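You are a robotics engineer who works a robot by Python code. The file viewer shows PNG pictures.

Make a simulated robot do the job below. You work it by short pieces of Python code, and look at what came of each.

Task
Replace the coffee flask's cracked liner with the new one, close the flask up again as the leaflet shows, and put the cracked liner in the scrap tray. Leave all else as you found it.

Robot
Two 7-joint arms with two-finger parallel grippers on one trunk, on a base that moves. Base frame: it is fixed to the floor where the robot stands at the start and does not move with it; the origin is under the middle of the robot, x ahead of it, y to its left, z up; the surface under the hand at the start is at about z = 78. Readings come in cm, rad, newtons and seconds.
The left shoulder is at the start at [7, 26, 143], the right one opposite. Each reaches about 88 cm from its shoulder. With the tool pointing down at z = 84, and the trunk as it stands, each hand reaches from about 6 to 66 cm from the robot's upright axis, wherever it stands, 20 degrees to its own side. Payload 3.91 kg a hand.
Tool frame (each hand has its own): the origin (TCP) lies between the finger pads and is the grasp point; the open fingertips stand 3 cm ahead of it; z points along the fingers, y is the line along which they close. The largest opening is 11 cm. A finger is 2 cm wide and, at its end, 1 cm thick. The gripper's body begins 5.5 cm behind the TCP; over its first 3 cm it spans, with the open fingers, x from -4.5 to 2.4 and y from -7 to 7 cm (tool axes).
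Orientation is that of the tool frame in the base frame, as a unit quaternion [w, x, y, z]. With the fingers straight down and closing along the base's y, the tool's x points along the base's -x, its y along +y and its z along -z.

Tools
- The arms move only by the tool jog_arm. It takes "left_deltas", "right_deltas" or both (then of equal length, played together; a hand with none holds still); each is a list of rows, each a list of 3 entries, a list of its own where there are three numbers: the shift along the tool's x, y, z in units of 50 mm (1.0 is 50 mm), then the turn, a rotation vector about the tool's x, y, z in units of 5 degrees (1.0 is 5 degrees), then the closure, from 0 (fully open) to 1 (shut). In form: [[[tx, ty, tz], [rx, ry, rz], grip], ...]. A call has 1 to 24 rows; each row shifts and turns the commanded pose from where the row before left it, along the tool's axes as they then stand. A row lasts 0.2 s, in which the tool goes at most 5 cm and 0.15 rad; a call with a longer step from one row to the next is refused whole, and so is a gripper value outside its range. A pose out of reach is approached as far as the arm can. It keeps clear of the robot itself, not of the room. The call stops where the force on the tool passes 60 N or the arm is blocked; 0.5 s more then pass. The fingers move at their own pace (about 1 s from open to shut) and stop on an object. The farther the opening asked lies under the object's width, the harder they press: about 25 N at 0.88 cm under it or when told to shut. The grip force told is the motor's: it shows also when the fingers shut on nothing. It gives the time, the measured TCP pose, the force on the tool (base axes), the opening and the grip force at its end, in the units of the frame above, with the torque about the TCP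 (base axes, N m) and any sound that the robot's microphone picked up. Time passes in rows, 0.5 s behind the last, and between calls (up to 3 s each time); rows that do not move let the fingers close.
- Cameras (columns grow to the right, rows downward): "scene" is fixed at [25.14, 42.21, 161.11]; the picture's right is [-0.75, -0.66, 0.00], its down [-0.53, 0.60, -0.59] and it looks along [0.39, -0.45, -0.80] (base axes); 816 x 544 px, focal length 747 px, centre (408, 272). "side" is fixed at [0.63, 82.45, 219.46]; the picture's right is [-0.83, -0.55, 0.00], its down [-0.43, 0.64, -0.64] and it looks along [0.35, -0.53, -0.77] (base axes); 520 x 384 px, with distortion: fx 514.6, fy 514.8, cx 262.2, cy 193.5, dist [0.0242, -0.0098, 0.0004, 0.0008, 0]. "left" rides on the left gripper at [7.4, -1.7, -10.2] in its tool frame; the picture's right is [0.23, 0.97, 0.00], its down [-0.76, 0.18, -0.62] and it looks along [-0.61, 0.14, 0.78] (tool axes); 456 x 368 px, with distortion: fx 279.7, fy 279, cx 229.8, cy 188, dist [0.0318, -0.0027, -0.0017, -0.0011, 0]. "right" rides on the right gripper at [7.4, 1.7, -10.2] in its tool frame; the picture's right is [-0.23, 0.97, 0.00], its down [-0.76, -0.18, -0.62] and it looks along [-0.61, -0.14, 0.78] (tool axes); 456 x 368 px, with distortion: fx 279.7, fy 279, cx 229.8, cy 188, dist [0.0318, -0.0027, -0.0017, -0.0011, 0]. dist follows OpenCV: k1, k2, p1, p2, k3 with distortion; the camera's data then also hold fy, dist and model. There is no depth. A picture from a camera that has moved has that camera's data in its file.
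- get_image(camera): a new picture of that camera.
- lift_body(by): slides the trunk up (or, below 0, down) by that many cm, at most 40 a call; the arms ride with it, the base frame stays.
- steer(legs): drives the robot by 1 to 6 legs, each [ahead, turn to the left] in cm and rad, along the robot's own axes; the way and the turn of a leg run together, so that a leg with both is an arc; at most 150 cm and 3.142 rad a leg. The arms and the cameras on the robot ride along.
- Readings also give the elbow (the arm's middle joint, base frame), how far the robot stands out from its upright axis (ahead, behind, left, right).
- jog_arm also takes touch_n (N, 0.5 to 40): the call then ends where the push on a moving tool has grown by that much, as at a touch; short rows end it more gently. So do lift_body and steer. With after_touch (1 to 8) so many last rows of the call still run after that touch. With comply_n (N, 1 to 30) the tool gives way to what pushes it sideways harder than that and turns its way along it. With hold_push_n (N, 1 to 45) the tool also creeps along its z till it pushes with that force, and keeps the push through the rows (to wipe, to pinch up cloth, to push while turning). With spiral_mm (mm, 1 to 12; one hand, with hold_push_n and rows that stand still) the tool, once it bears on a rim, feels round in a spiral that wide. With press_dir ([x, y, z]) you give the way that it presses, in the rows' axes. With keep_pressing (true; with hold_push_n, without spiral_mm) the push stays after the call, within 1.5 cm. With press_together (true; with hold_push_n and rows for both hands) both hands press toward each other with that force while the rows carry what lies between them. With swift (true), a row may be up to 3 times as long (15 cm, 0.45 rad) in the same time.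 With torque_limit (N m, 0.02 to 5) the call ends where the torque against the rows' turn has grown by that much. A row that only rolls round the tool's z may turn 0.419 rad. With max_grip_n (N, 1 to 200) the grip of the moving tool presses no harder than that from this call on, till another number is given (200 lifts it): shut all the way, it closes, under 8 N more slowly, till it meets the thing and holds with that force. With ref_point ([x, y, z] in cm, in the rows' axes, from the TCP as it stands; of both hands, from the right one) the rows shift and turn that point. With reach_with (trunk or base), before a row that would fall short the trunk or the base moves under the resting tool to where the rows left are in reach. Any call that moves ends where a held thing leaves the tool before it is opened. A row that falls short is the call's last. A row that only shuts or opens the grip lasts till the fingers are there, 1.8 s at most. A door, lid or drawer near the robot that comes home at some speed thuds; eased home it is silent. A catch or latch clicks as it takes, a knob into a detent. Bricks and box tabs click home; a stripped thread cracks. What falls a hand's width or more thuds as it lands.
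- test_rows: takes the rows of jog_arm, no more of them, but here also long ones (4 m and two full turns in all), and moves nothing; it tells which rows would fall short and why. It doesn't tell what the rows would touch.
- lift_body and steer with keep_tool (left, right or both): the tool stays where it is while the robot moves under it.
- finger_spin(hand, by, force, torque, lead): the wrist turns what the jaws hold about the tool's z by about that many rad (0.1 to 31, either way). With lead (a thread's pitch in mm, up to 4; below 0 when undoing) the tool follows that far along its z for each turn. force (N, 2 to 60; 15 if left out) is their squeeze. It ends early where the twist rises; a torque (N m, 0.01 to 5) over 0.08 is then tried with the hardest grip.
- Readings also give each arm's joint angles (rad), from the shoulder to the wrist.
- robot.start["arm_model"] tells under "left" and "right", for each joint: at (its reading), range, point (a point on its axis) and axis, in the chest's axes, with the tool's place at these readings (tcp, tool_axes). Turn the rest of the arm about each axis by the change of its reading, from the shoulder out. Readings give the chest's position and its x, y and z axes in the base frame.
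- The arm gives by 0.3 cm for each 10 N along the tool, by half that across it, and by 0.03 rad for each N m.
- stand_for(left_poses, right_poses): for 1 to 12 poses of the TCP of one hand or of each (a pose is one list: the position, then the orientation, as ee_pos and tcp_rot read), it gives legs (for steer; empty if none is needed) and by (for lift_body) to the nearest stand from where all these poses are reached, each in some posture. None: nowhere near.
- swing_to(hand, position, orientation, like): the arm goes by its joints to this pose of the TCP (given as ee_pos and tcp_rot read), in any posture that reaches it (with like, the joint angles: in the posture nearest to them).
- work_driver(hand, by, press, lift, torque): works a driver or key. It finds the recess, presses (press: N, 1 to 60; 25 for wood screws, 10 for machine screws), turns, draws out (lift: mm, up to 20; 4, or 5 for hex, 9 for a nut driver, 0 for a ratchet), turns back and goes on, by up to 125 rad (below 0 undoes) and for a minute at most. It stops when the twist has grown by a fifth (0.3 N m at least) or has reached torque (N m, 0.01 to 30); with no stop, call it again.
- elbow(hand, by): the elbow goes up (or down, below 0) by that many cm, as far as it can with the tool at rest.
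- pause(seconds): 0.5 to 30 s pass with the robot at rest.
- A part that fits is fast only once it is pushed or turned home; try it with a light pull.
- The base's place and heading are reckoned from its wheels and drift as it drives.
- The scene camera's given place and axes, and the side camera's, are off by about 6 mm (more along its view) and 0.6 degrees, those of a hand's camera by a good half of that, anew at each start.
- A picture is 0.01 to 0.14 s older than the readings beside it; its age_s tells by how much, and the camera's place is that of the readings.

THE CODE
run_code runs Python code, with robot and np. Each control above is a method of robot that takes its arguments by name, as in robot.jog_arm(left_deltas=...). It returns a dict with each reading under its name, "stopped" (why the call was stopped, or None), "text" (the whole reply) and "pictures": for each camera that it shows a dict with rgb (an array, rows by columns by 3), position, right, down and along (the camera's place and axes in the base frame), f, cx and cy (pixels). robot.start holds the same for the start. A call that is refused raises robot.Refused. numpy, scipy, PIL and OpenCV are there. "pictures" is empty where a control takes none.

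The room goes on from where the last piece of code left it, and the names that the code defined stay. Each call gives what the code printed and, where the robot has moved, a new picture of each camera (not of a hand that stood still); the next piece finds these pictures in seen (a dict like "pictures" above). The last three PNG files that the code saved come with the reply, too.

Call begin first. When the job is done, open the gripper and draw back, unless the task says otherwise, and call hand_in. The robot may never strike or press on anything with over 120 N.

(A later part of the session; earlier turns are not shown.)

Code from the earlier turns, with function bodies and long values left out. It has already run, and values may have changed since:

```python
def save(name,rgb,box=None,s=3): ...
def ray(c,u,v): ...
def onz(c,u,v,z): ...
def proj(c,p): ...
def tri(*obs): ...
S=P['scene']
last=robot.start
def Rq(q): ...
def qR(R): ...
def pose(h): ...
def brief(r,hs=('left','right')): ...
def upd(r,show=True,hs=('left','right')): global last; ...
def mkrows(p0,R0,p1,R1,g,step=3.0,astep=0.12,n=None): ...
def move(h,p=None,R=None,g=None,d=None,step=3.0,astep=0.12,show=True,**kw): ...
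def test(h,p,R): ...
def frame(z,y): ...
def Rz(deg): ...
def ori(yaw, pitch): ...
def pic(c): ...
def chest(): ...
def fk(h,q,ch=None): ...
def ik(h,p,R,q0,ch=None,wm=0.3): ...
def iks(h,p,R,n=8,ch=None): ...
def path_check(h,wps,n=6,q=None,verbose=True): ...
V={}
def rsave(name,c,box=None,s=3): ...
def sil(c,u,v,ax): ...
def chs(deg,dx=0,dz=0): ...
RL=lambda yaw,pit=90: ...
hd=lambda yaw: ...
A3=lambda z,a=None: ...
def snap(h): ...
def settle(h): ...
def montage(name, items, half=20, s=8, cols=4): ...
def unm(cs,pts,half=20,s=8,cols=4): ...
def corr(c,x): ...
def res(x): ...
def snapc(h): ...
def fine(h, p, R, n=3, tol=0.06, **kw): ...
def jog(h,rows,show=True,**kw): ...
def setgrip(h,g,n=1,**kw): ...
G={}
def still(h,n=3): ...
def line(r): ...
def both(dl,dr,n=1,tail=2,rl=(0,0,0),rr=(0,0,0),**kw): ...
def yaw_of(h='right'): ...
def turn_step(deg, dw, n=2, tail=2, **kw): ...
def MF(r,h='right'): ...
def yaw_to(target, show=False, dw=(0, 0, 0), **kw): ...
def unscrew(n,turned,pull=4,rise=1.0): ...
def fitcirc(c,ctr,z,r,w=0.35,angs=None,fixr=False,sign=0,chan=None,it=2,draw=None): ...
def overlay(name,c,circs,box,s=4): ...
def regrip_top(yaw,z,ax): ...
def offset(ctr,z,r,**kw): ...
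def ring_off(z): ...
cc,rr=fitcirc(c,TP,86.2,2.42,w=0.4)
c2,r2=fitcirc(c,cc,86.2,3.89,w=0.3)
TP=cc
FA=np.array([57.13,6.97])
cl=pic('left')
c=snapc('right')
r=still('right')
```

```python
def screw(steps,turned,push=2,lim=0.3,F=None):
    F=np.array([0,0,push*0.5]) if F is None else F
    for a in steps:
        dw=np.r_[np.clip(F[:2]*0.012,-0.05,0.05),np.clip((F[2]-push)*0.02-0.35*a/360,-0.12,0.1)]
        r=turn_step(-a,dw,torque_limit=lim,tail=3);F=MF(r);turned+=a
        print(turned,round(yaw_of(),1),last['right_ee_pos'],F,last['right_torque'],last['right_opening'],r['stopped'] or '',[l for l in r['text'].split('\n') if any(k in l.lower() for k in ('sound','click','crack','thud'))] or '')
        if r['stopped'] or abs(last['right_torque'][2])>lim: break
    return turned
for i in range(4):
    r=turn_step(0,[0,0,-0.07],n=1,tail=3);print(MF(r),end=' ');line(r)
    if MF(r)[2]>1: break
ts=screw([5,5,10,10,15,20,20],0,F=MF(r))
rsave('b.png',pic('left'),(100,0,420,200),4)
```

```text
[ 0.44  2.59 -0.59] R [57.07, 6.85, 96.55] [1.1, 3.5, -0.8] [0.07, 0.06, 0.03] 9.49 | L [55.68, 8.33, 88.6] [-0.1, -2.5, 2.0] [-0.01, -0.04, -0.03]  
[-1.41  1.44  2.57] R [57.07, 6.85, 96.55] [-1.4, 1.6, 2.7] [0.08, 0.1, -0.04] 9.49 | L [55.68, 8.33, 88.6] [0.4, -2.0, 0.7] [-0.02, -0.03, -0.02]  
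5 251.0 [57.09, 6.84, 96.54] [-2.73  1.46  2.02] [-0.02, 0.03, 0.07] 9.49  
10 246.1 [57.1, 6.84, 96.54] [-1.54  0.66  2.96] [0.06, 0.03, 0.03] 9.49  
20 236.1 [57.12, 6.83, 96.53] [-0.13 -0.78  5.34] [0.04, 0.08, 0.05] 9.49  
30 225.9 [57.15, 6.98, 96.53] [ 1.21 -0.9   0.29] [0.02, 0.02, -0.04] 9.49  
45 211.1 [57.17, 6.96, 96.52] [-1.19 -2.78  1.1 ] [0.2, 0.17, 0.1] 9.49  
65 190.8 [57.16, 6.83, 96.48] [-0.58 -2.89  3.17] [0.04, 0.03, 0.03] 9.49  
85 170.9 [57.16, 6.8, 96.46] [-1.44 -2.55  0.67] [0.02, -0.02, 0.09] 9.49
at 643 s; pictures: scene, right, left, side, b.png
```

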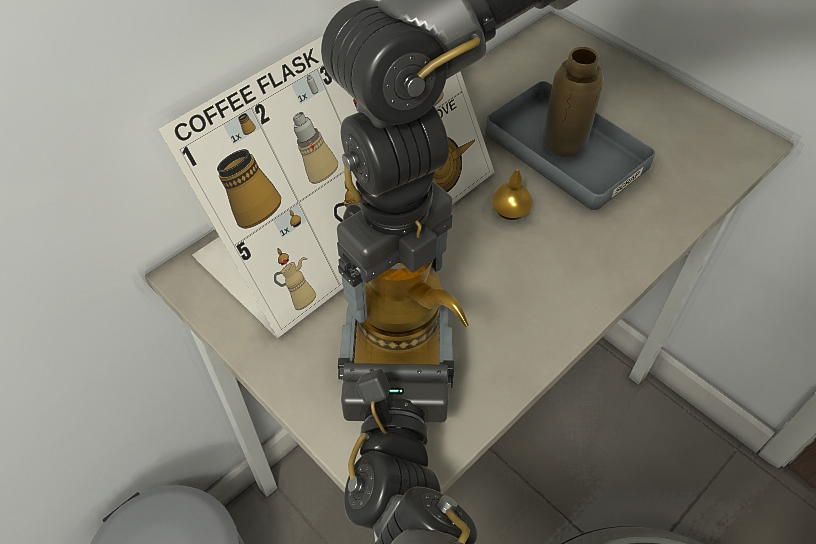

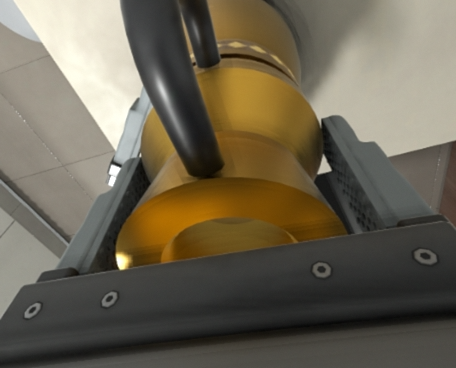

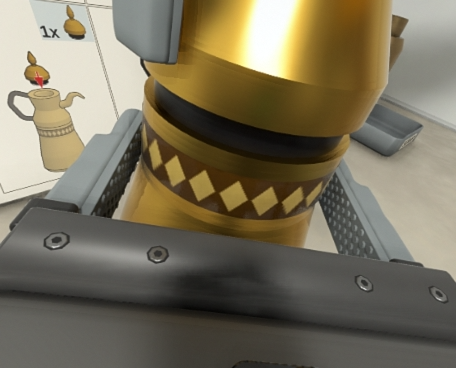

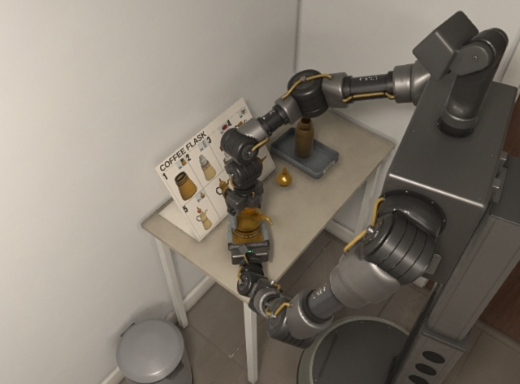

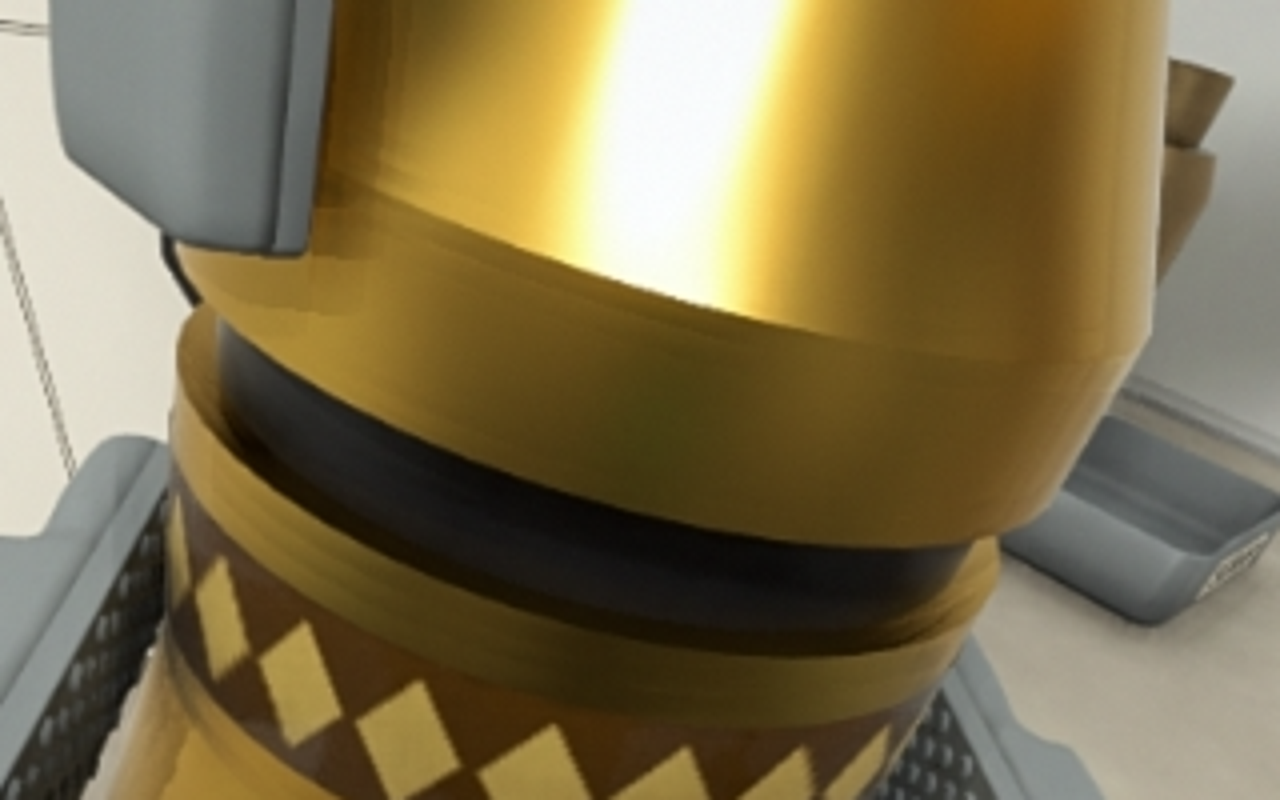

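```python
ts=screw([20]*7,ts)
if not last['stopped']:
    turn_step(0,[0,0,0.08])
    r=regrip_top(245,96.45-0.35*ts/360,[57.1,6.87])
    if not r['stopped']: ts=screw([20]*10+[10],ts)
if not last['stopped']:
    turn_step(0,[0,0,0.08])
    r=regrip_top(335,96.45-0.35*ts/360,[57.1,6.87])
    if not r['stopped']: ts=screw([20]*15,ts)
```

```text
105 150.9 [57.03, 6.77, 96.54] [ 1.36 -2.35  0.35] [0.02, -0.04, 0.04] 9.49  
125 130.8 [57.01, 6.75, 96.52] [-1.27 -4.17  3.55] [0.01, -0.02, 0.07] 9.49  
145 110.7 [56.99, 6.7, 96.35] [-0.1  -2.18  3.51] [-0.03, -0.04, 0.02] 9.49  
165 90.8 [56.95, 6.68, 96.33] [-3.38 -1.49  3.08] [-0.11, 0.16, 0.07] 9.49  
185 70.9 [56.91, 6.71, 96.47] [-3.41 -1.3   0.9 ] [-0.05, -0.03, 0.05] 9.49  
205 50.6 [57.02, 6.79, 96.23] [-3.9  -0.42  2.68] [-0.09, 0.09, 0.04] 9.49  
225 31.0 [57.0, 6.83, 96.21] [-2.33  0.99 -0.12] [-0.1, 0.0, 0.04] 9.49  
R [56.95, 6.92, 96.23] [-2.6, 1.6, 0.5] [0.01, -0.03, -0.01] 9.34 | L [55.67, 8.34, 88.62] [0.5, -0.3, 0.9] [0.01, 0.0, -0.06]  
245 225.3 [56.96, 6.89, 96.21] [-1.45  1.8  -0.08] [0.02, 0.02, 0.01] 9.34  
265 205.1 [56.97, 6.87, 96.19] [-1.58  3.36  2.19] [-0.02, 0.01, 0.07] 9.34  
285 185.0 [57.07, 6.86, 96.14] [0.56 1.76 2.08] [0.0, -0.04, -0.01] 9.34  
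305 165.2 [57.07, 6.85, 96.12] [-0.29  1.35  0.28] [0.02, 0.06, 0.02] 9.34  
325 145.1 [57.06, 6.84, 96.09] [ 1.49 -1.95  0.25] [-0.05, -0.01, -0.02] 9.34  
345 125.5 [57.08, 6.82, 96.02] [ 1.47 -2.86  2.75] [-0.11, -0.04, 0.04] 9.34  
365 105.3 [57.07, 6.82, 96.0] [-0.84 -2.46  2.84] [-0.15, 0.2, -0.04] 9.34  
385 85.2 [57.05, 6.8, 95.97] [ 1.02 -0.59  0.33] [-0.07, 0.19, -0.02] 9.34  
405 65.3 [56.94, 6.79, 95.83] [-0.49  0.97  2.45] [0.02, 0.27, 0.08] 9.34  
425 45.0 [56.92, 6.8, 95.81] [-1.48  0.89  3.17] [0.15, 0.22, 0.03] 9.33  
435 35.4 [56.92, 6.8, 95.79] [-3.17  0.05  0.49] [0.0, 0.1, 0.08] 9.33  
R [56.98, 6.83, 96.12] [2.0, 2.0, 0.2] [-0.02, 0.0, 0.01] 9.45 | L [55.55, 8.41, 88.54] [-1.5, -1.2, 1.7] [-0.06, -0.07, -0.04]  
455 315.2 [56.96, 6.82, 96.1] [ 3.49  2.66 -0.24] [-0.01, 0.05, 0.07] 9.45  
475 294.8 [56.98, 6.83, 96.07] [-0.01  0.11  2.08] [0.02, 0.02, 0.09] 9.45  
495 274.6 [57.14, 6.83, 95.91] [-3.5   0.45  0.77] [0.01, 0.07, 0.05] 9.45  
515 254.7 [57.13, 6.83, 95.88] [-1.9   1.26  2.92] [-0.02, 0.04, 0.04] 9.45  
535 234.5 [57.13, 6.83, 95.86] [-1.54  0.61  2.45] [-0.15, -0.14, 0.02] 9.45  
555 214.9 [56.99, 6.8, 95.86] [-0.91  0.92  0.24] [-0.24, -0.24, -0.06] 9.45  
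575 194.6 [56.99, 6.82, 95.83] [-0.69 -2.06  3.25] [-0.25, -0.05, 0.03] 9.45  
595 174.6 [56.99, 6.82, 95.81] [-0.09 -2.1   5.01] [0.01, -0.01, 0.06] 9.45  
615 154.7 [56.95, 6.93, 95.79] [ 2.99  2.23 -0.07] [-0.05, -0.02, 0.02] 9.45  
635 134.8 [56.94, 6.93, 95.76] [ 0.66 -0.02  0.73] [-0.04, 0.0, 0.0] 9.45  
655 114.7 [56.94, 6.93, 95.74] [1.49 1.08 2.58] [-0.02, 0.02, -0.03] 9.45  
675 94.6 [56.98, 6.84, 95.86] [0.53 0.4  3.06] [0.03, 0.0, 0.09] 9.45  
695 74.6 [56.99, 6.84, 95.84] [-1.35 -1.    0.43] [0.01, -0.02, -0.04] 9.45  
715 55.0 [56.98, 6.84, 95.82] [ 1.71  1.25 -0.18] [0.02, -0.02, -0.03] 9.45  
735 34.6 [56.97, 6.82, 95.7] [ 1.65 -1.45  2.23] [0.05, 0.03, 0.05] 9.45
at 712 s; pictures: scene, right, left, side
```

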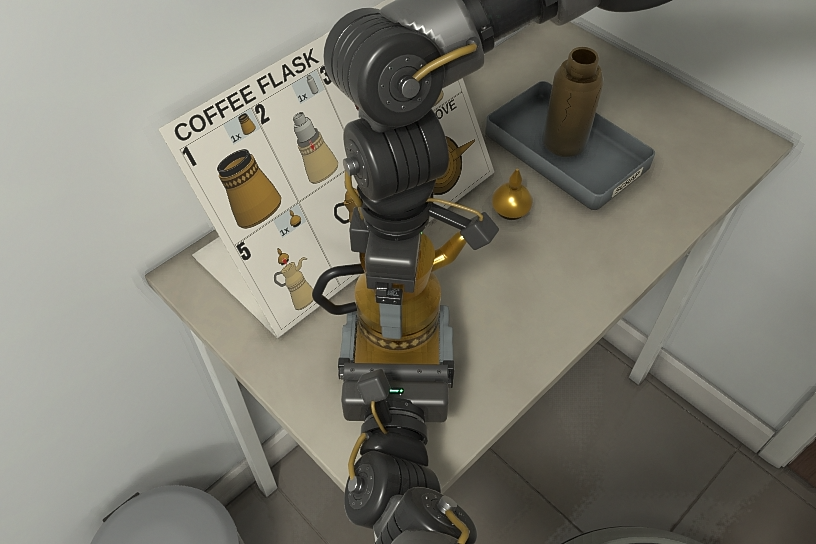

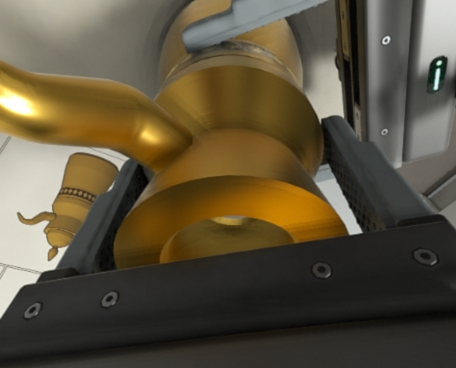

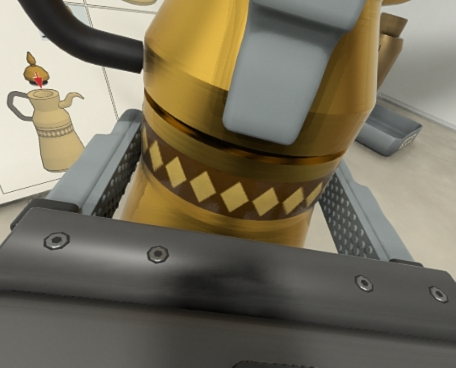

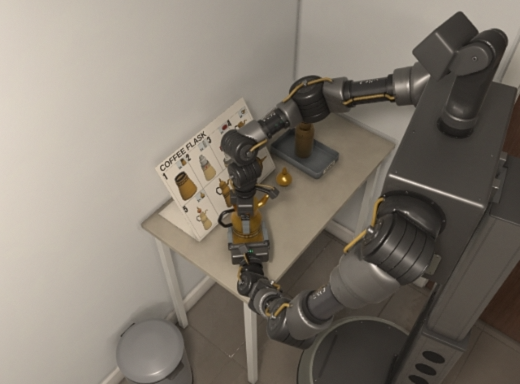

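```python
turn_step(0,[0,0,0.08])
r=regrip_top(271,95.65,[57.02,6.85])
if not r['stopped']: ts=screw([20]*11,ts)
if not last['stopped']:
    turn_step(0,[0,0,0.08])
    r=regrip_top(201,95.45,[57.02,6.85])
    if not r['stopped']: ts=screw([20]*4+[5]*8,ts,lim=0.35)
rsave('b.png',pic('left'),(100,40,420,240),4)
```

```text
R [56.95, 6.75, 95.59] [-0.3, -0.6, 1.1] [0.04, 0.03, 0.01] 9.42 | L [55.54, 8.42, 88.57] [-0.7, -0.2, 1.8] [-0.06, -0.09, -0.08]  
755 250.5 [56.97, 6.75, 95.57] [0.61 0.4  2.71] [0.02, 0.0, 0.09] 9.42  
775 230.8 [56.99, 6.75, 95.55] [ 0.53 -0.28  2.97] [-0.01, 0.03, 0.03] 9.42  
795 210.6 [57.0, 6.86, 95.48] [ 0.49 -0.23  2.69] [0.01, 0.02, 0.01] 9.42  
815 190.7 [57.0, 6.84, 95.45] [ 0.2  -0.43  4.92] [-0.23, -0.07, 0.09] 9.42  
835 170.7 [56.99, 6.83, 95.43] [ 1.88 -0.73  2.73] [-0.24, 0.01, 0.12] 9.42  
855 150.7 [56.98, 6.7, 95.36] [ 3.57 -0.25  0.26] [-0.22, 0.12, 0.1] 9.42  
875 130.6 [57.0, 6.67, 95.34] [-1.45 -0.23  2.82] [-0.14, 0.21, 0.04] 9.42  
895 110.7 [56.99, 6.65, 95.31] [-3.85 -1.61  0.67] [-0.1, 0.17, 0.08] 9.42  
915 90.5 [56.96, 6.79, 95.29] [ 1.56 -0.66  2.39] [0.01, 0.42, -0.04] 9.42  
935 70.7 [56.94, 6.8, 95.27] [ 0.34 -1.97  3.37] [0.09, 0.36, 0.09] 9.42  
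955 50.8 [56.93, 6.81, 95.24] [-0.5  -2.38  3.26] [0.19, 0.3, 0.04] 9.42  
R [56.95, 6.82, 95.55] [0.3, -0.5, -1.1] [0.08, 0.04, 0.05] 9.5 | L [55.52, 8.45, 88.58] [-1.5, 0.9, 3.8] [-0.09, -0.01, -0.1]  
975 180.8 [57.12, 6.77, 95.56] [-1.48  1.65  2.57] [-0.04, -0.02, -0.01] 9.5  
995 160.8 [57.12, 6.75, 95.54] [-2.05  2.01  0.15] [-0.06, 0.02, 0.05] 9.5  
1015 140.8 [57.11, 6.74, 95.52] [0.12 0.61 0.63] [0.02, 0.04, -0.03] 9.5  
1035 120.9 [56.94, 6.78, 95.38] [-3.1   0.12  2.29] [0.01, 0.05, 0.03] 9.5  
1040 116.0 [56.93, 6.77, 95.37] [1.04 0.74 0.45] [-0.16, 0.25, 0.02] 9.5  
1045 111.0 [56.92, 6.76, 95.37] [1.58 1.4  2.7 ] [-0.15, 0.22, 0.08] 9.5  
1050 106.1 [56.92, 6.76, 95.36] [1.16 0.35 3.05] [0.06, -0.01, 0.05] 9.5  
1055 101.2 [56.92, 6.76, 95.35] [-0.65 -0.7   3.06] [-0.11, 0.21, 0.08] 9.5  
1060 96.5 [56.91, 6.76, 95.35] [0.32 0.09 2.61] [0.05, -0.03, 0.23] 9.5  
1065 91.6 [56.91, 6.76, 95.34] [ 1.34 -0.4   3.16] [0.02, 0.02, 0.37] 9.5
at 767 s; pictures: scene, right, left, side, b.png
```

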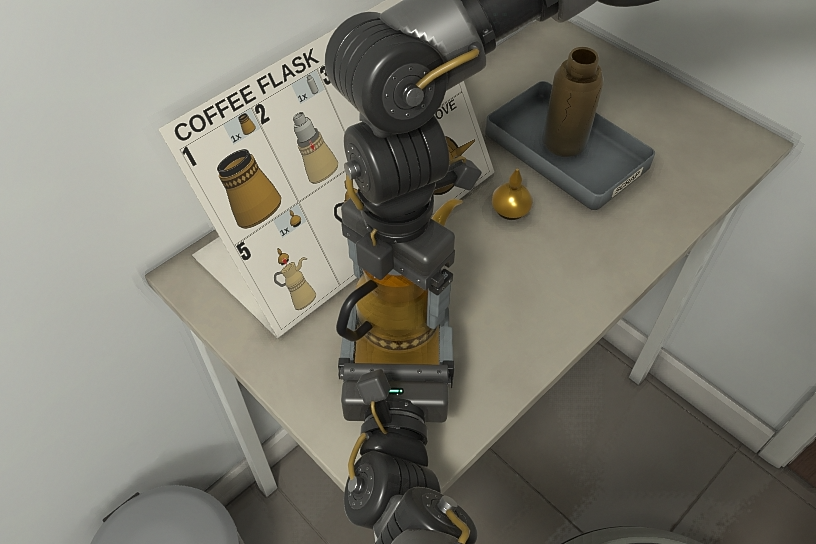

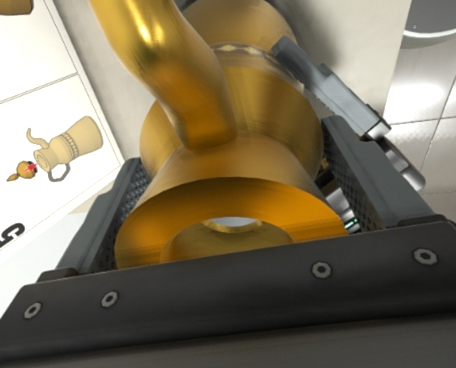

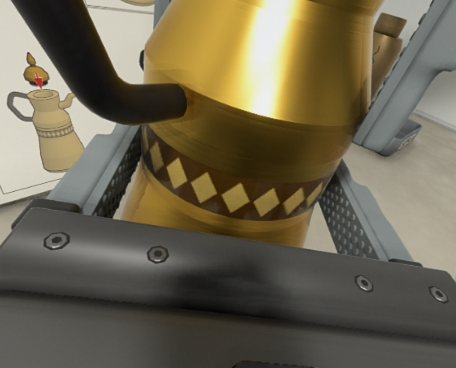

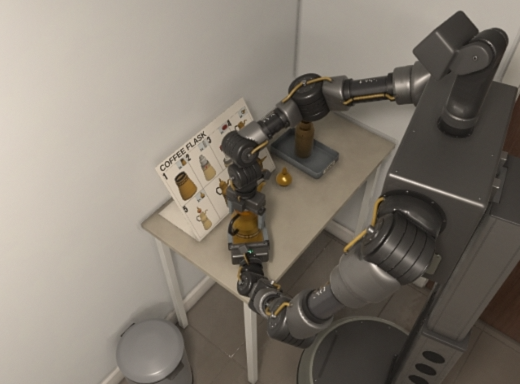

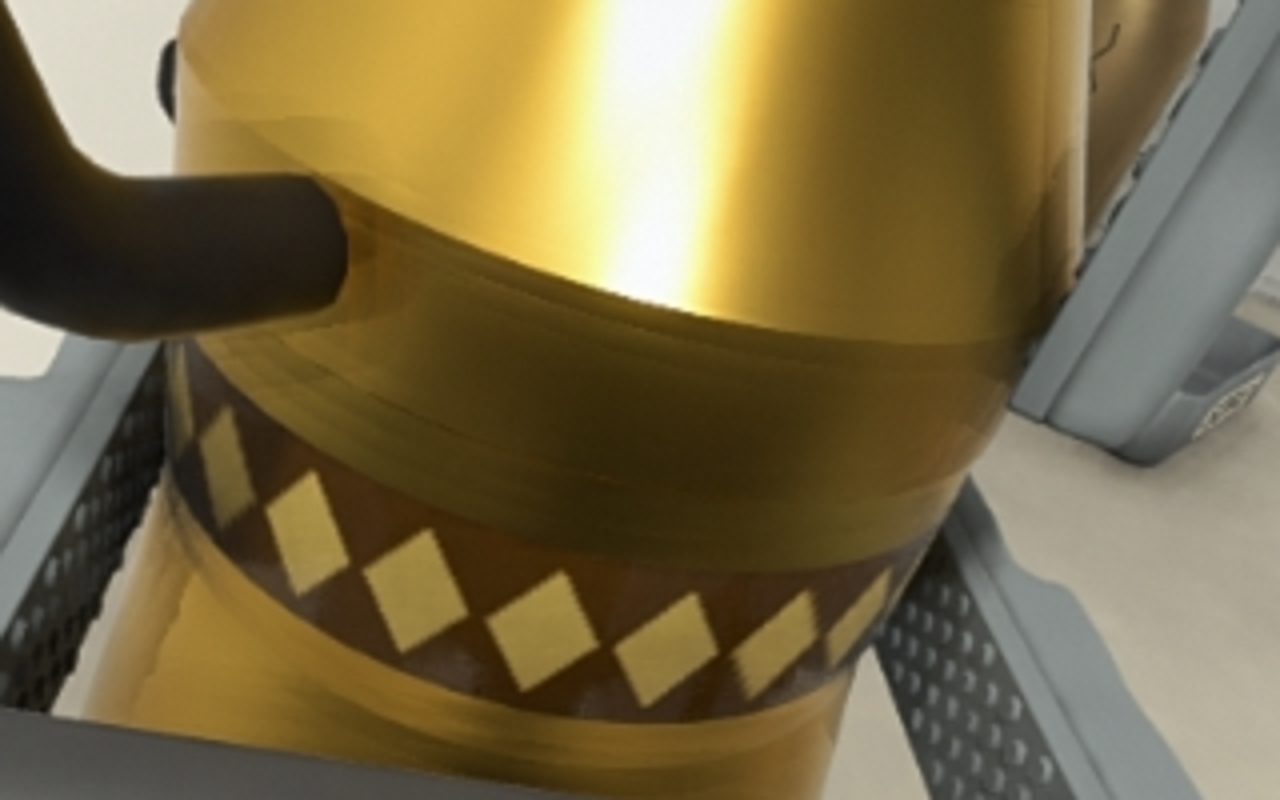

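```python
for i in range(11):
    r=turn_step(-2,[0,0,0],tail=3);ts+=2
    print(ts,round(yaw_of(),1),last['right_torque'],MF(r),'L',last['left_torque'],r['stopped'] or '',[l for l in r['text'].split('\n') if any(k in l.lower() for k in ('sound','click','crack','thud'))] or '')
    if r['stopped'] or last['right_torque'][2]>0.8 or yaw_of()<71.5: break
cl=pic('left')
save('b.png',np.vstack([V['lseat']['rgb'][30:230,100:420],cl['rgb'][30:230,100:420]]),None,3)
```

```text
1067 89.7 [-0.05, -0.03, 0.36] [-0.47 -1.29  3.69] L [0.03, 0.07, -0.31]  
1069 87.7 [0.0, 0.01, 0.36] [-2.37 -0.56  2.98] L [0.01, 0.03, -0.08]  
1071 86.0 [0.0, -0.03, 0.49] [-2.53 -0.92  3.18] L [0.05, 0.05, -0.35]  
1073 83.8 [-0.1, 0.2, 0.52] [-2.51 -2.67  1.12] L [0.01, -0.02, -0.35]  
1075 82.1 [-0.05, -0.02, 0.55] [-2.19 -0.88  0.78] L [0.01, 0.03, -0.32]  
1077 79.6 [-0.06, -0.02, 0.59] [-2.85 -1.05  3.36] L [-0.03, 0.02, -0.35]  
1079 77.8 [-0.01, 0.1, 0.58] [-2.37 -1.    0.19] L [-0.08, 0.0, -0.33]  
1081 76.0 [-0.02, 0.19, 0.61] [-1.55 -1.66  0.12] L [-0.04, -0.01, -0.43]  
1083 74.3 [-0.01, 0.01, 0.55] [-3.03 -2.27  0.11] L [-0.1, 0.02, -0.42]  
1085 72.0 [0.06, 0.13, 0.6] [-1.89  1.19  0.06] L [-0.01, 0.02, -0.51]  
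1087 69.8 [0.0, 0.06, 0.58] [-3.25  0.1   0.01] L [-0.03, 0.01, -0.5]
at 779 s; pictures: scene, right, left, side, b.png
```

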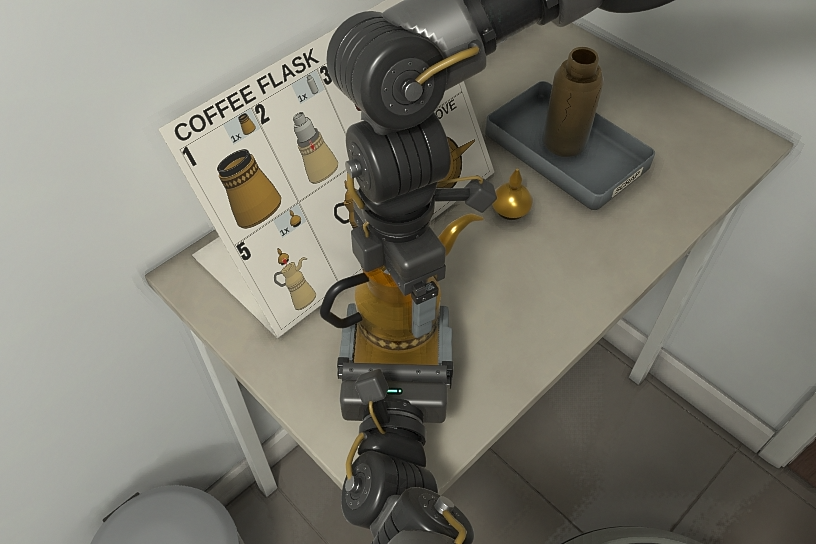

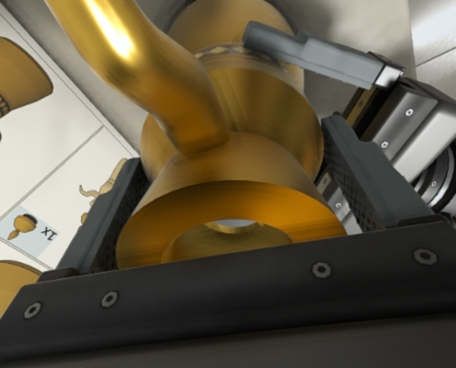

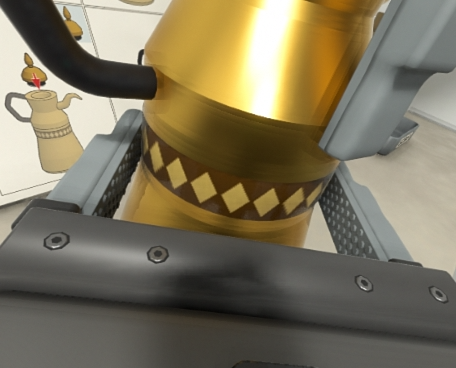

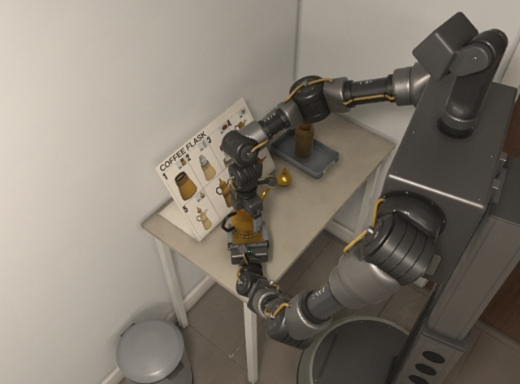

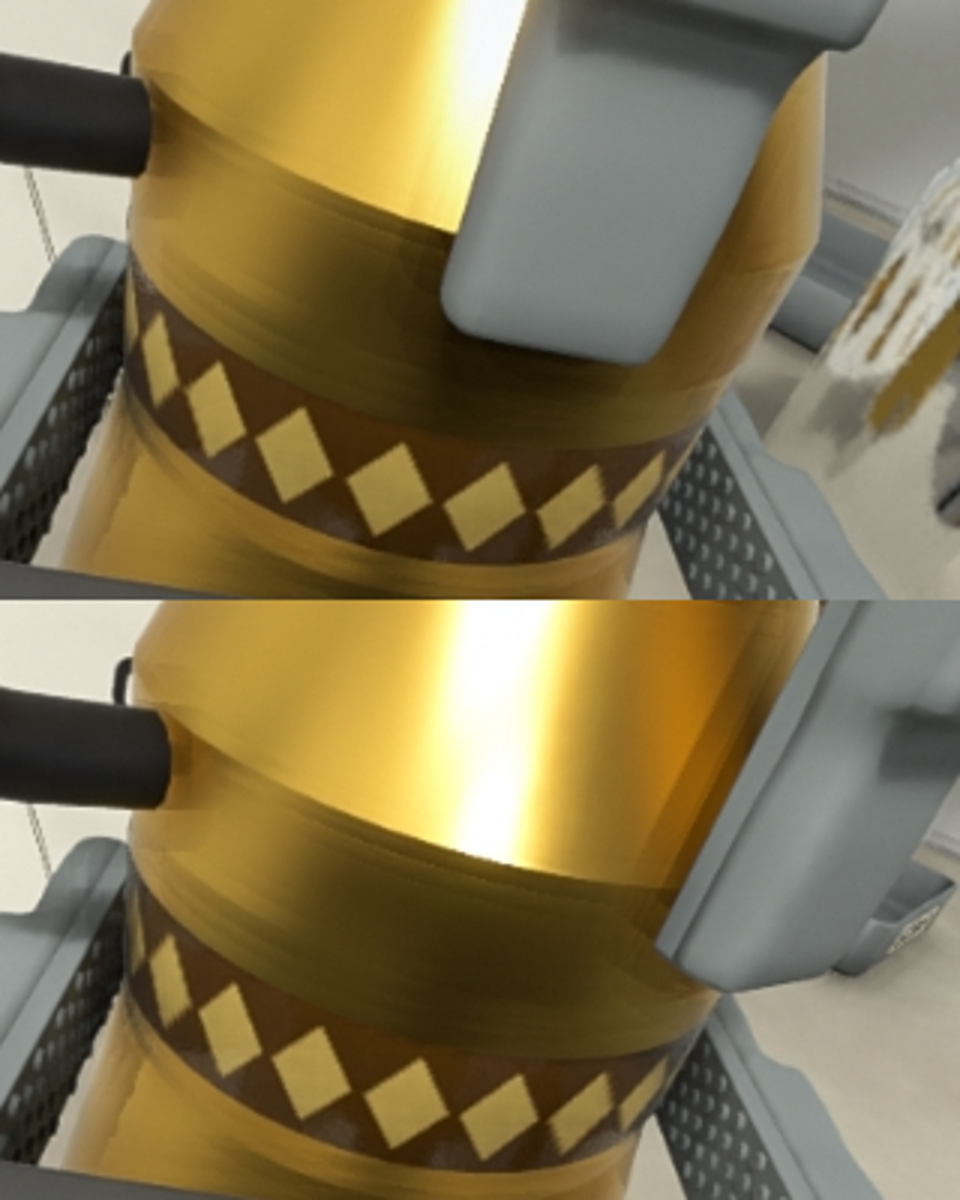

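```python
r=setgrip('right',0.0,3,show=False)
r=move('right',A3(110),step=1.5,touch_n=5,show=False)
r=move('right',A3(110),ori(157,0),show=False);still('right');c=V['top3']=snapc('right')
cc,rr=fitcirc(c,FA,99.8,2.42,w=0.35)
save('a.png',np.hstack([V['top2']['rgb'][0:170,110:400],c['rgb'][0:170,110:400]]),None,3)
sc=pic('scene')
save('b.png',np.vstack([S['rgb'][205:365,305:505],sc['rgb'][205:365,305:505]]),None,4)
cl=V['lseat2']=pic('left')
save('c.png',np.vstack([V['lseat']['rgb'][30:230,100:420],cl['rgb'][30:230,100:420]]),None,3)
```

```text
circle [57.06  6.92] r 2.42 n 60 med 0.007
at 791 s; pictures: scene, right, left, side, a.png, b.png, c.png
```

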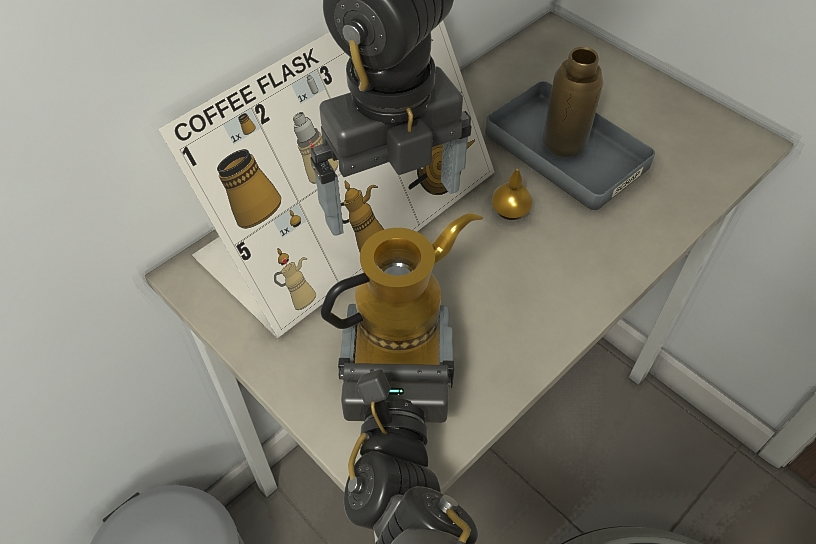

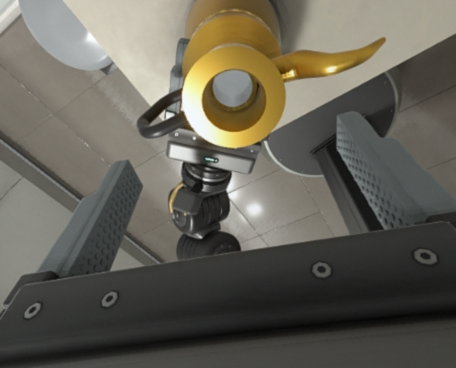

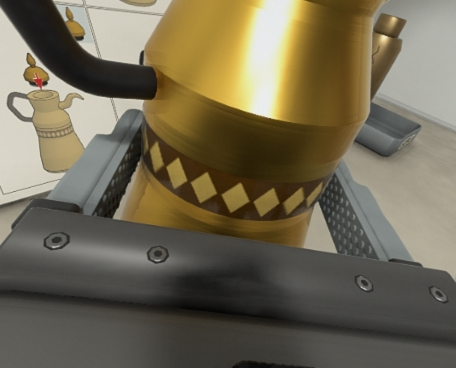

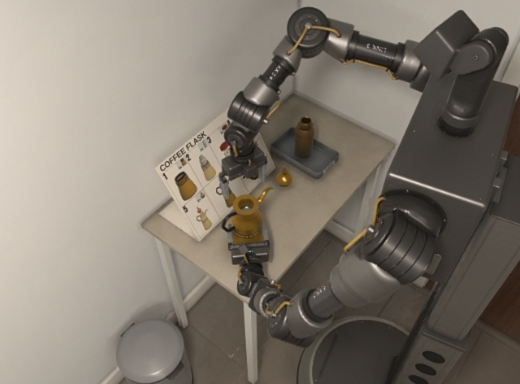

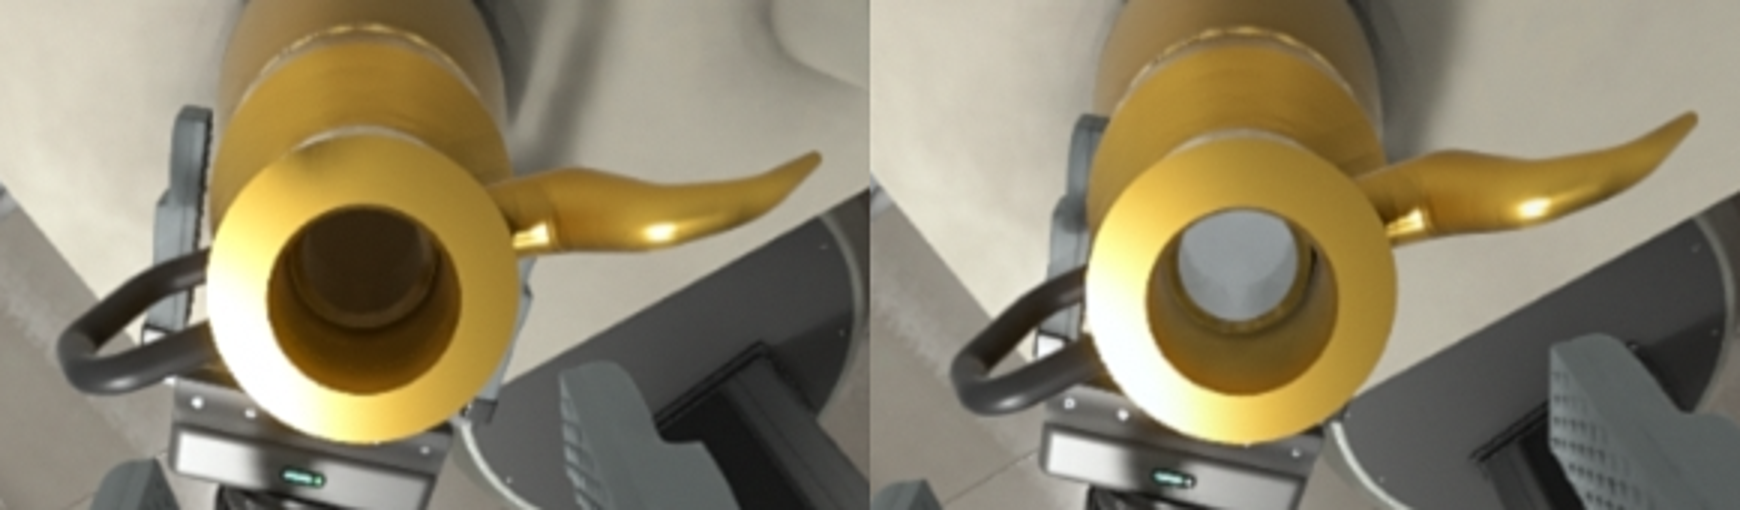

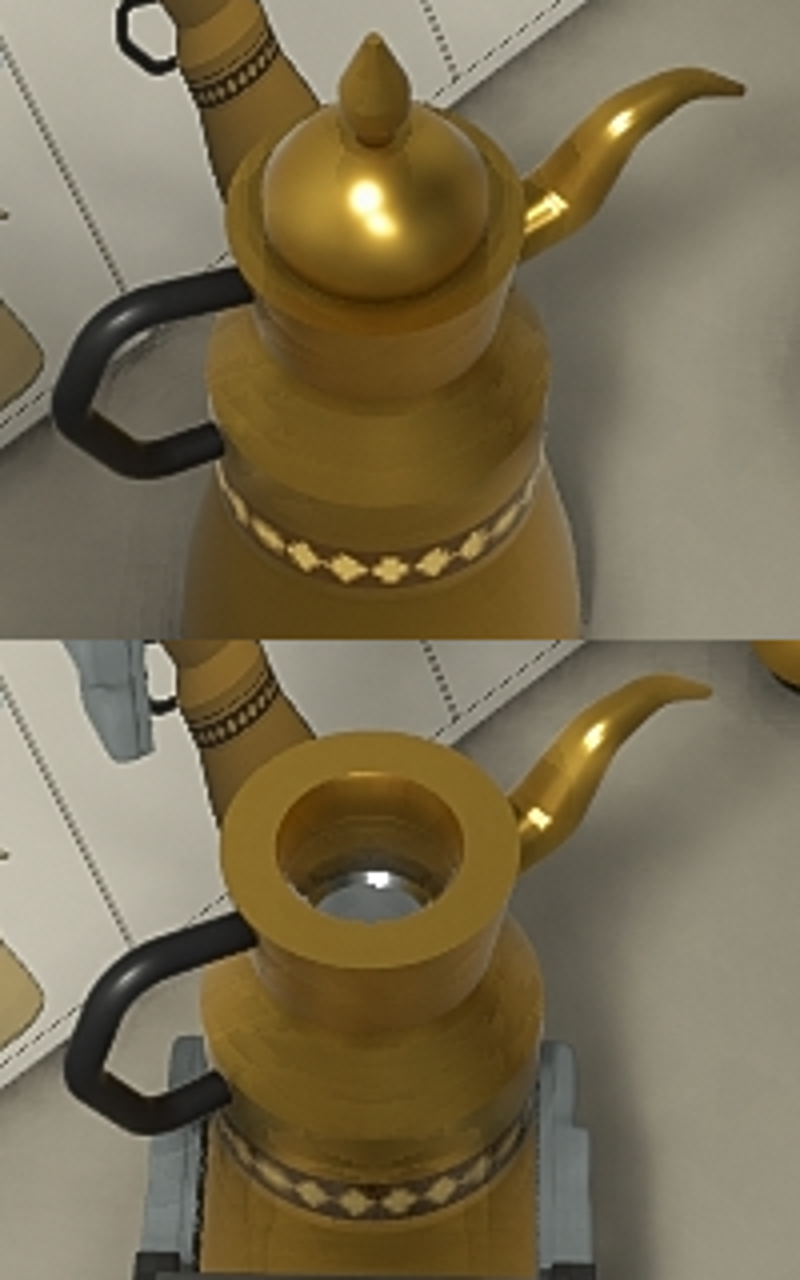

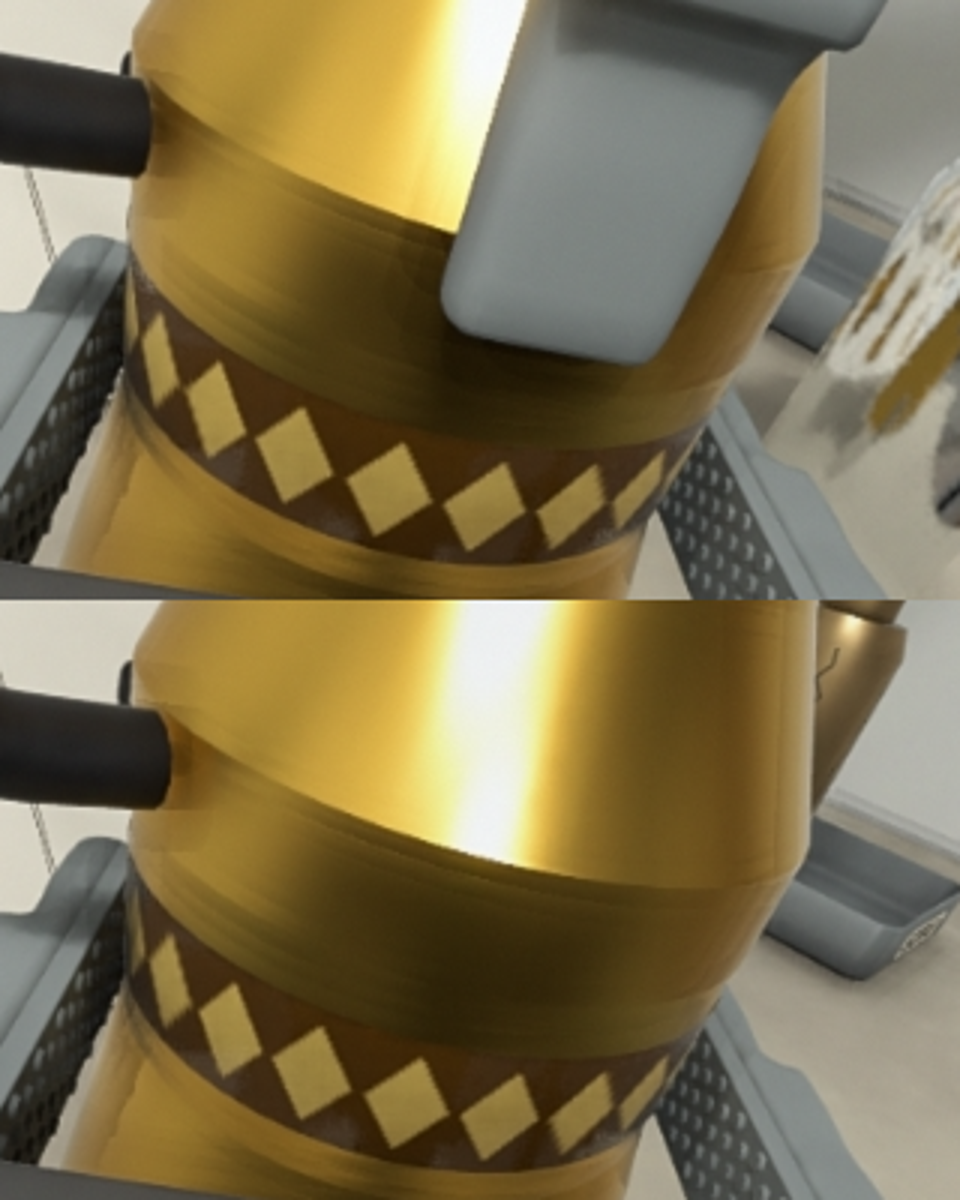

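```python
r=regrip_top(52,95.35,[57.04,6.88])
c0=snapc('right');l0=pic('left')
for i in range(6):
    r=turn_step(-1.5,[0,0,0],tail=3)
    print(round(yaw_of(),1),last['right_torque'],MF(r),'L',last['left_torque'],r['stopped'] or '',[l for l in r['text'].split('\n') if any(k in l.lower() for k in ('sound','click','crack','thud'))] or '')
    if r['stopped'] or last['right_torque'][2]>0.7: break
cl=pic('left');c1=snapc('right')
save('b.png',np.vstack([l0['rgb'][30:230,100:420],cl['rgb'][30:230,100:420]]),None,3)
save('c.png',np.vstack([c0['rgb'][30:230,0:420],c1['rgb'][30:230,0:420]]),None,2.5)
```

```text
R [57.1, 6.75, 95.27] [-1.0, 1.6, 0.0] [-0.09, -0.02, -0.02] 9.49 | L [55.57, 8.44, 88.58] [0.2, -0.3, 3.5] [0.06, -0.02, -0.14]  
51.8 [-0.04, -0.03, 0.61] [-2.56  0.58  0.21] L [-0.01, -0.02, -0.4]  
50.3 [0.02, 0.03, 0.71] [-2.87  0.92 -0.09] L [-0.05, -0.09, -0.39]
at 804 s; pictures: scene, right, left, side, b.png, c.png
```

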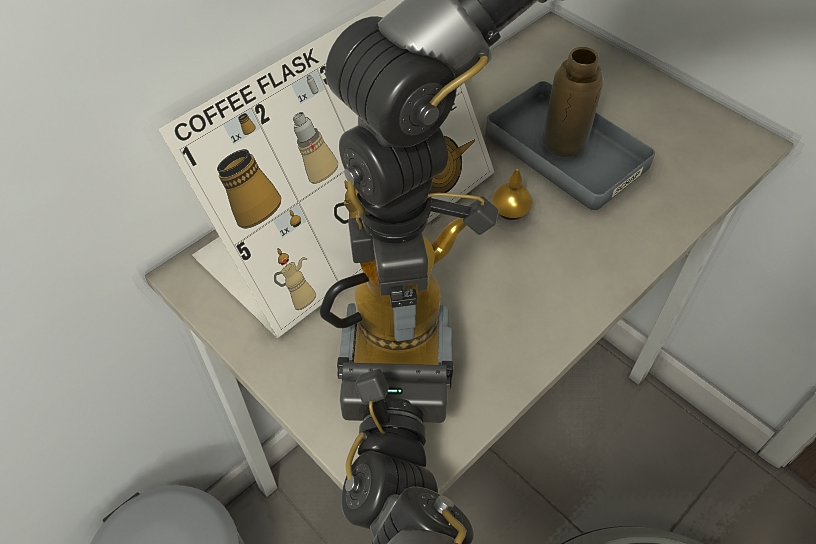

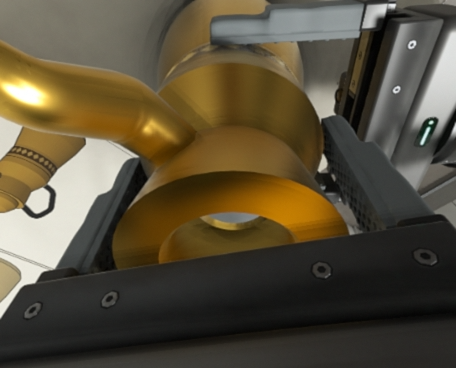

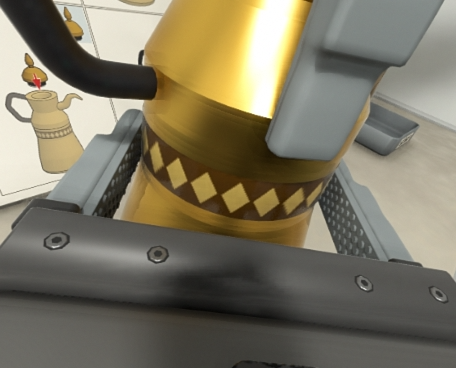

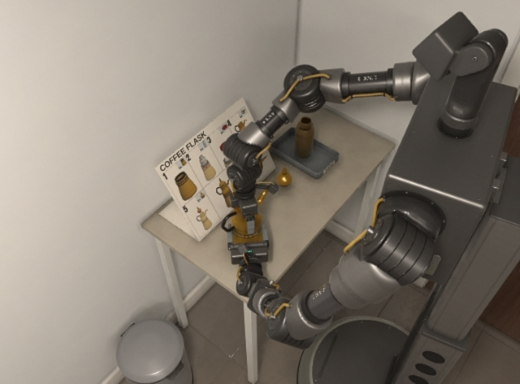

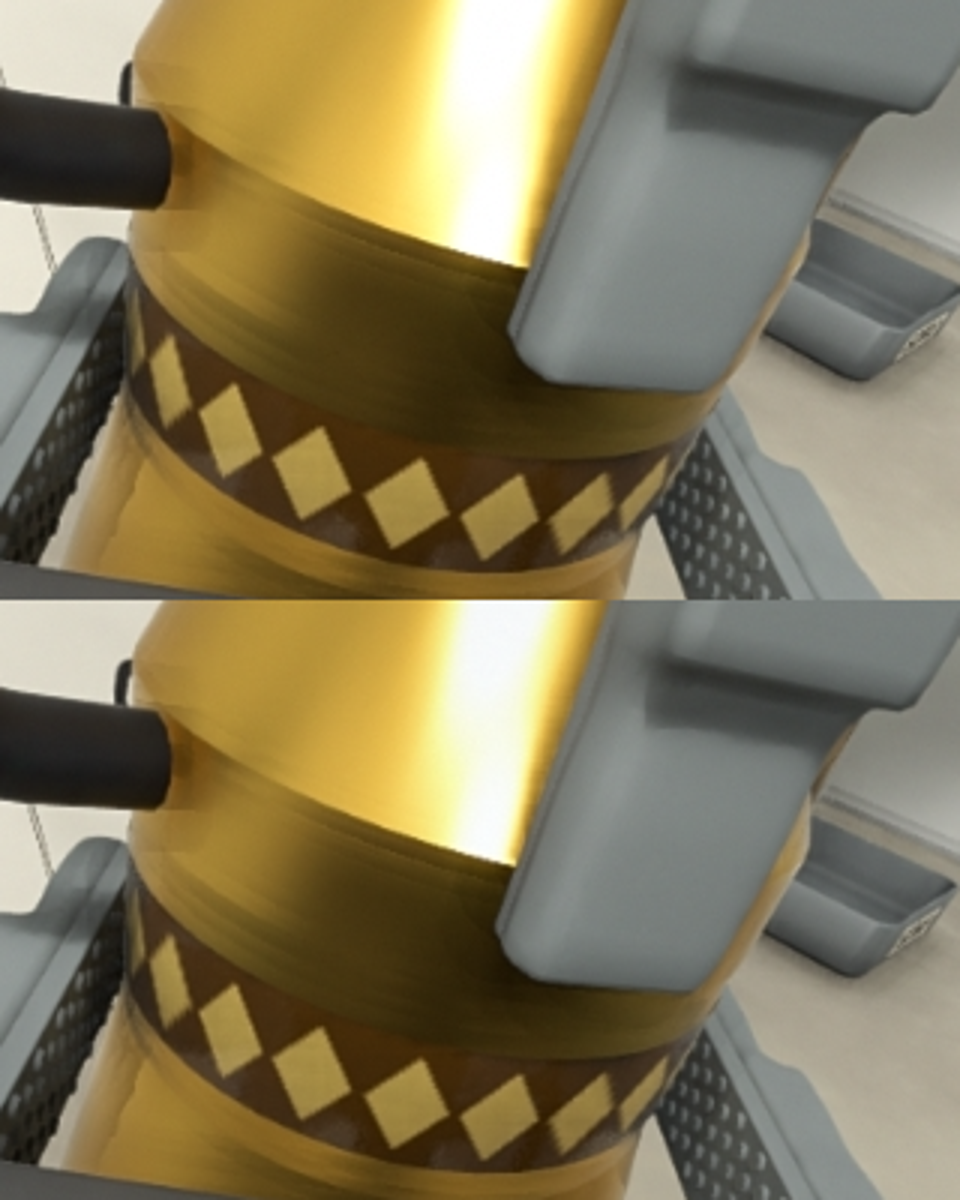

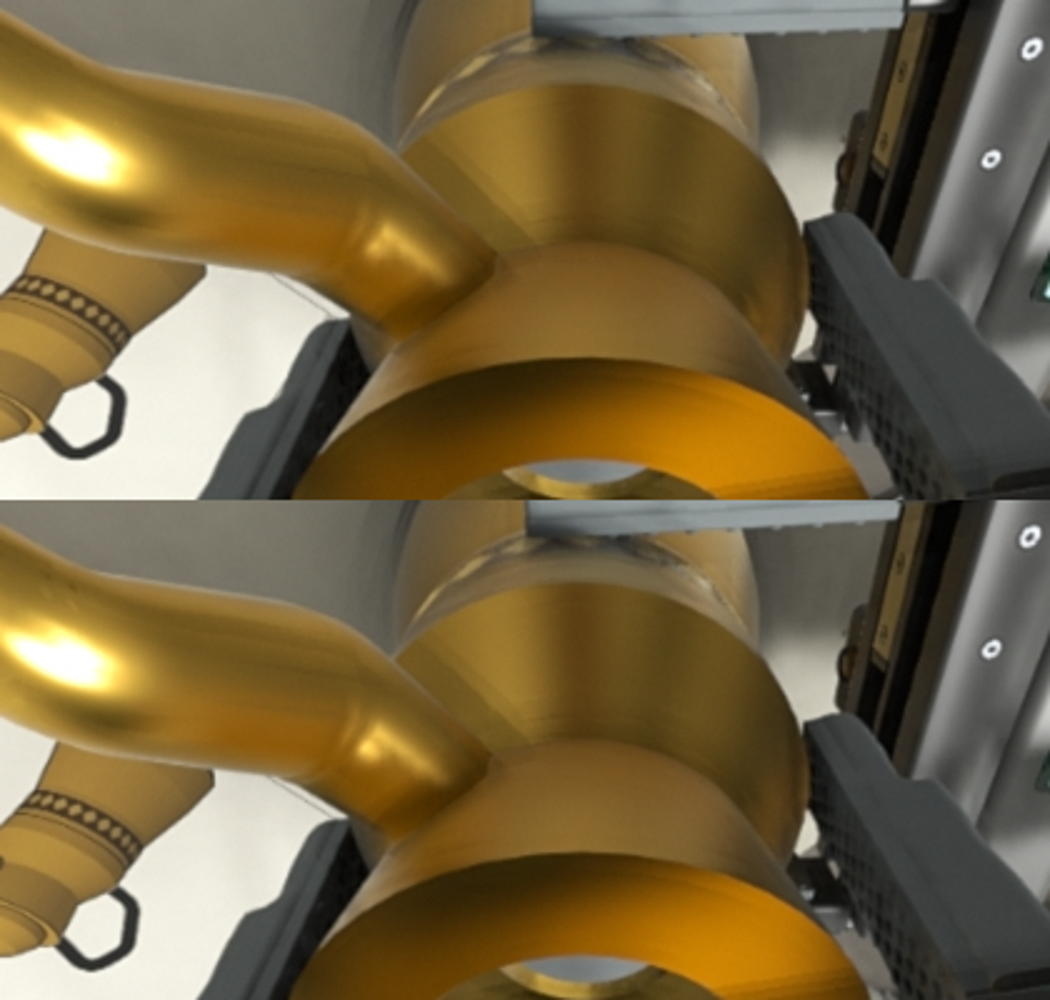

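```python
r=turn_step(1.3,[0,0,0],tail=2);line(r)
r=setgrip('right',0.0,3,show=False)
r=move('right',A3(110),step=1.5,touch_n=5,show=False)
yaw_to(180);yaw_to(270)
r=move('right',A3(110),ori(270,0),show=False);still('right');c=snapc('right')
FA,rr=fitcirc(c,FA,99.8,2.42,w=0.35)
SP=np.array([61.5,-23.0])
r=move('right',[61,-12,110],ori(270,0),g=0.36,show=False)
r=move('right',np.r_[SP,103],ori(270,0),show=False)
r=move('right',np.r_[SP,89],ori(270,0),step=1.5,touch_n=3,show=False);line(r);print(last['right_elbow'],last['right_joint angles'])
c=V['st_pick']=snapc('right')
overlay('a.png',c,[(SP,86.3,0.15),(SP,80.0,2.85)],(150,50,310,210),6)
```

```text
R [57.09, 6.78, 95.31] [-3.9, -0.1, 2.9] [-0.1, 0.06, 0.13] 9.49 | L [55.61, 8.46, 88.58] [3.2, 0.3, 1.1] [-0.04, 0.01, -0.22]  
circle [56.98  6.8 ] r 2.41 n 55 med 0.025
R [61.44, -23.49, 89.15] [-0.5, -0.2, 0.4] [0.0, -0.04, -0.02] 7.04 | L [55.57, 8.43, 88.59] [-1.3, 0.2, 4.8] [0.0, 0.06, -0.07]  
[50.0, -35.85, 132.22] [1.311, 0.508, -2.185, 1.272, -0.801, -0.021, -2.171]
at 827 s; pictures: scene, right, side, a.png
```

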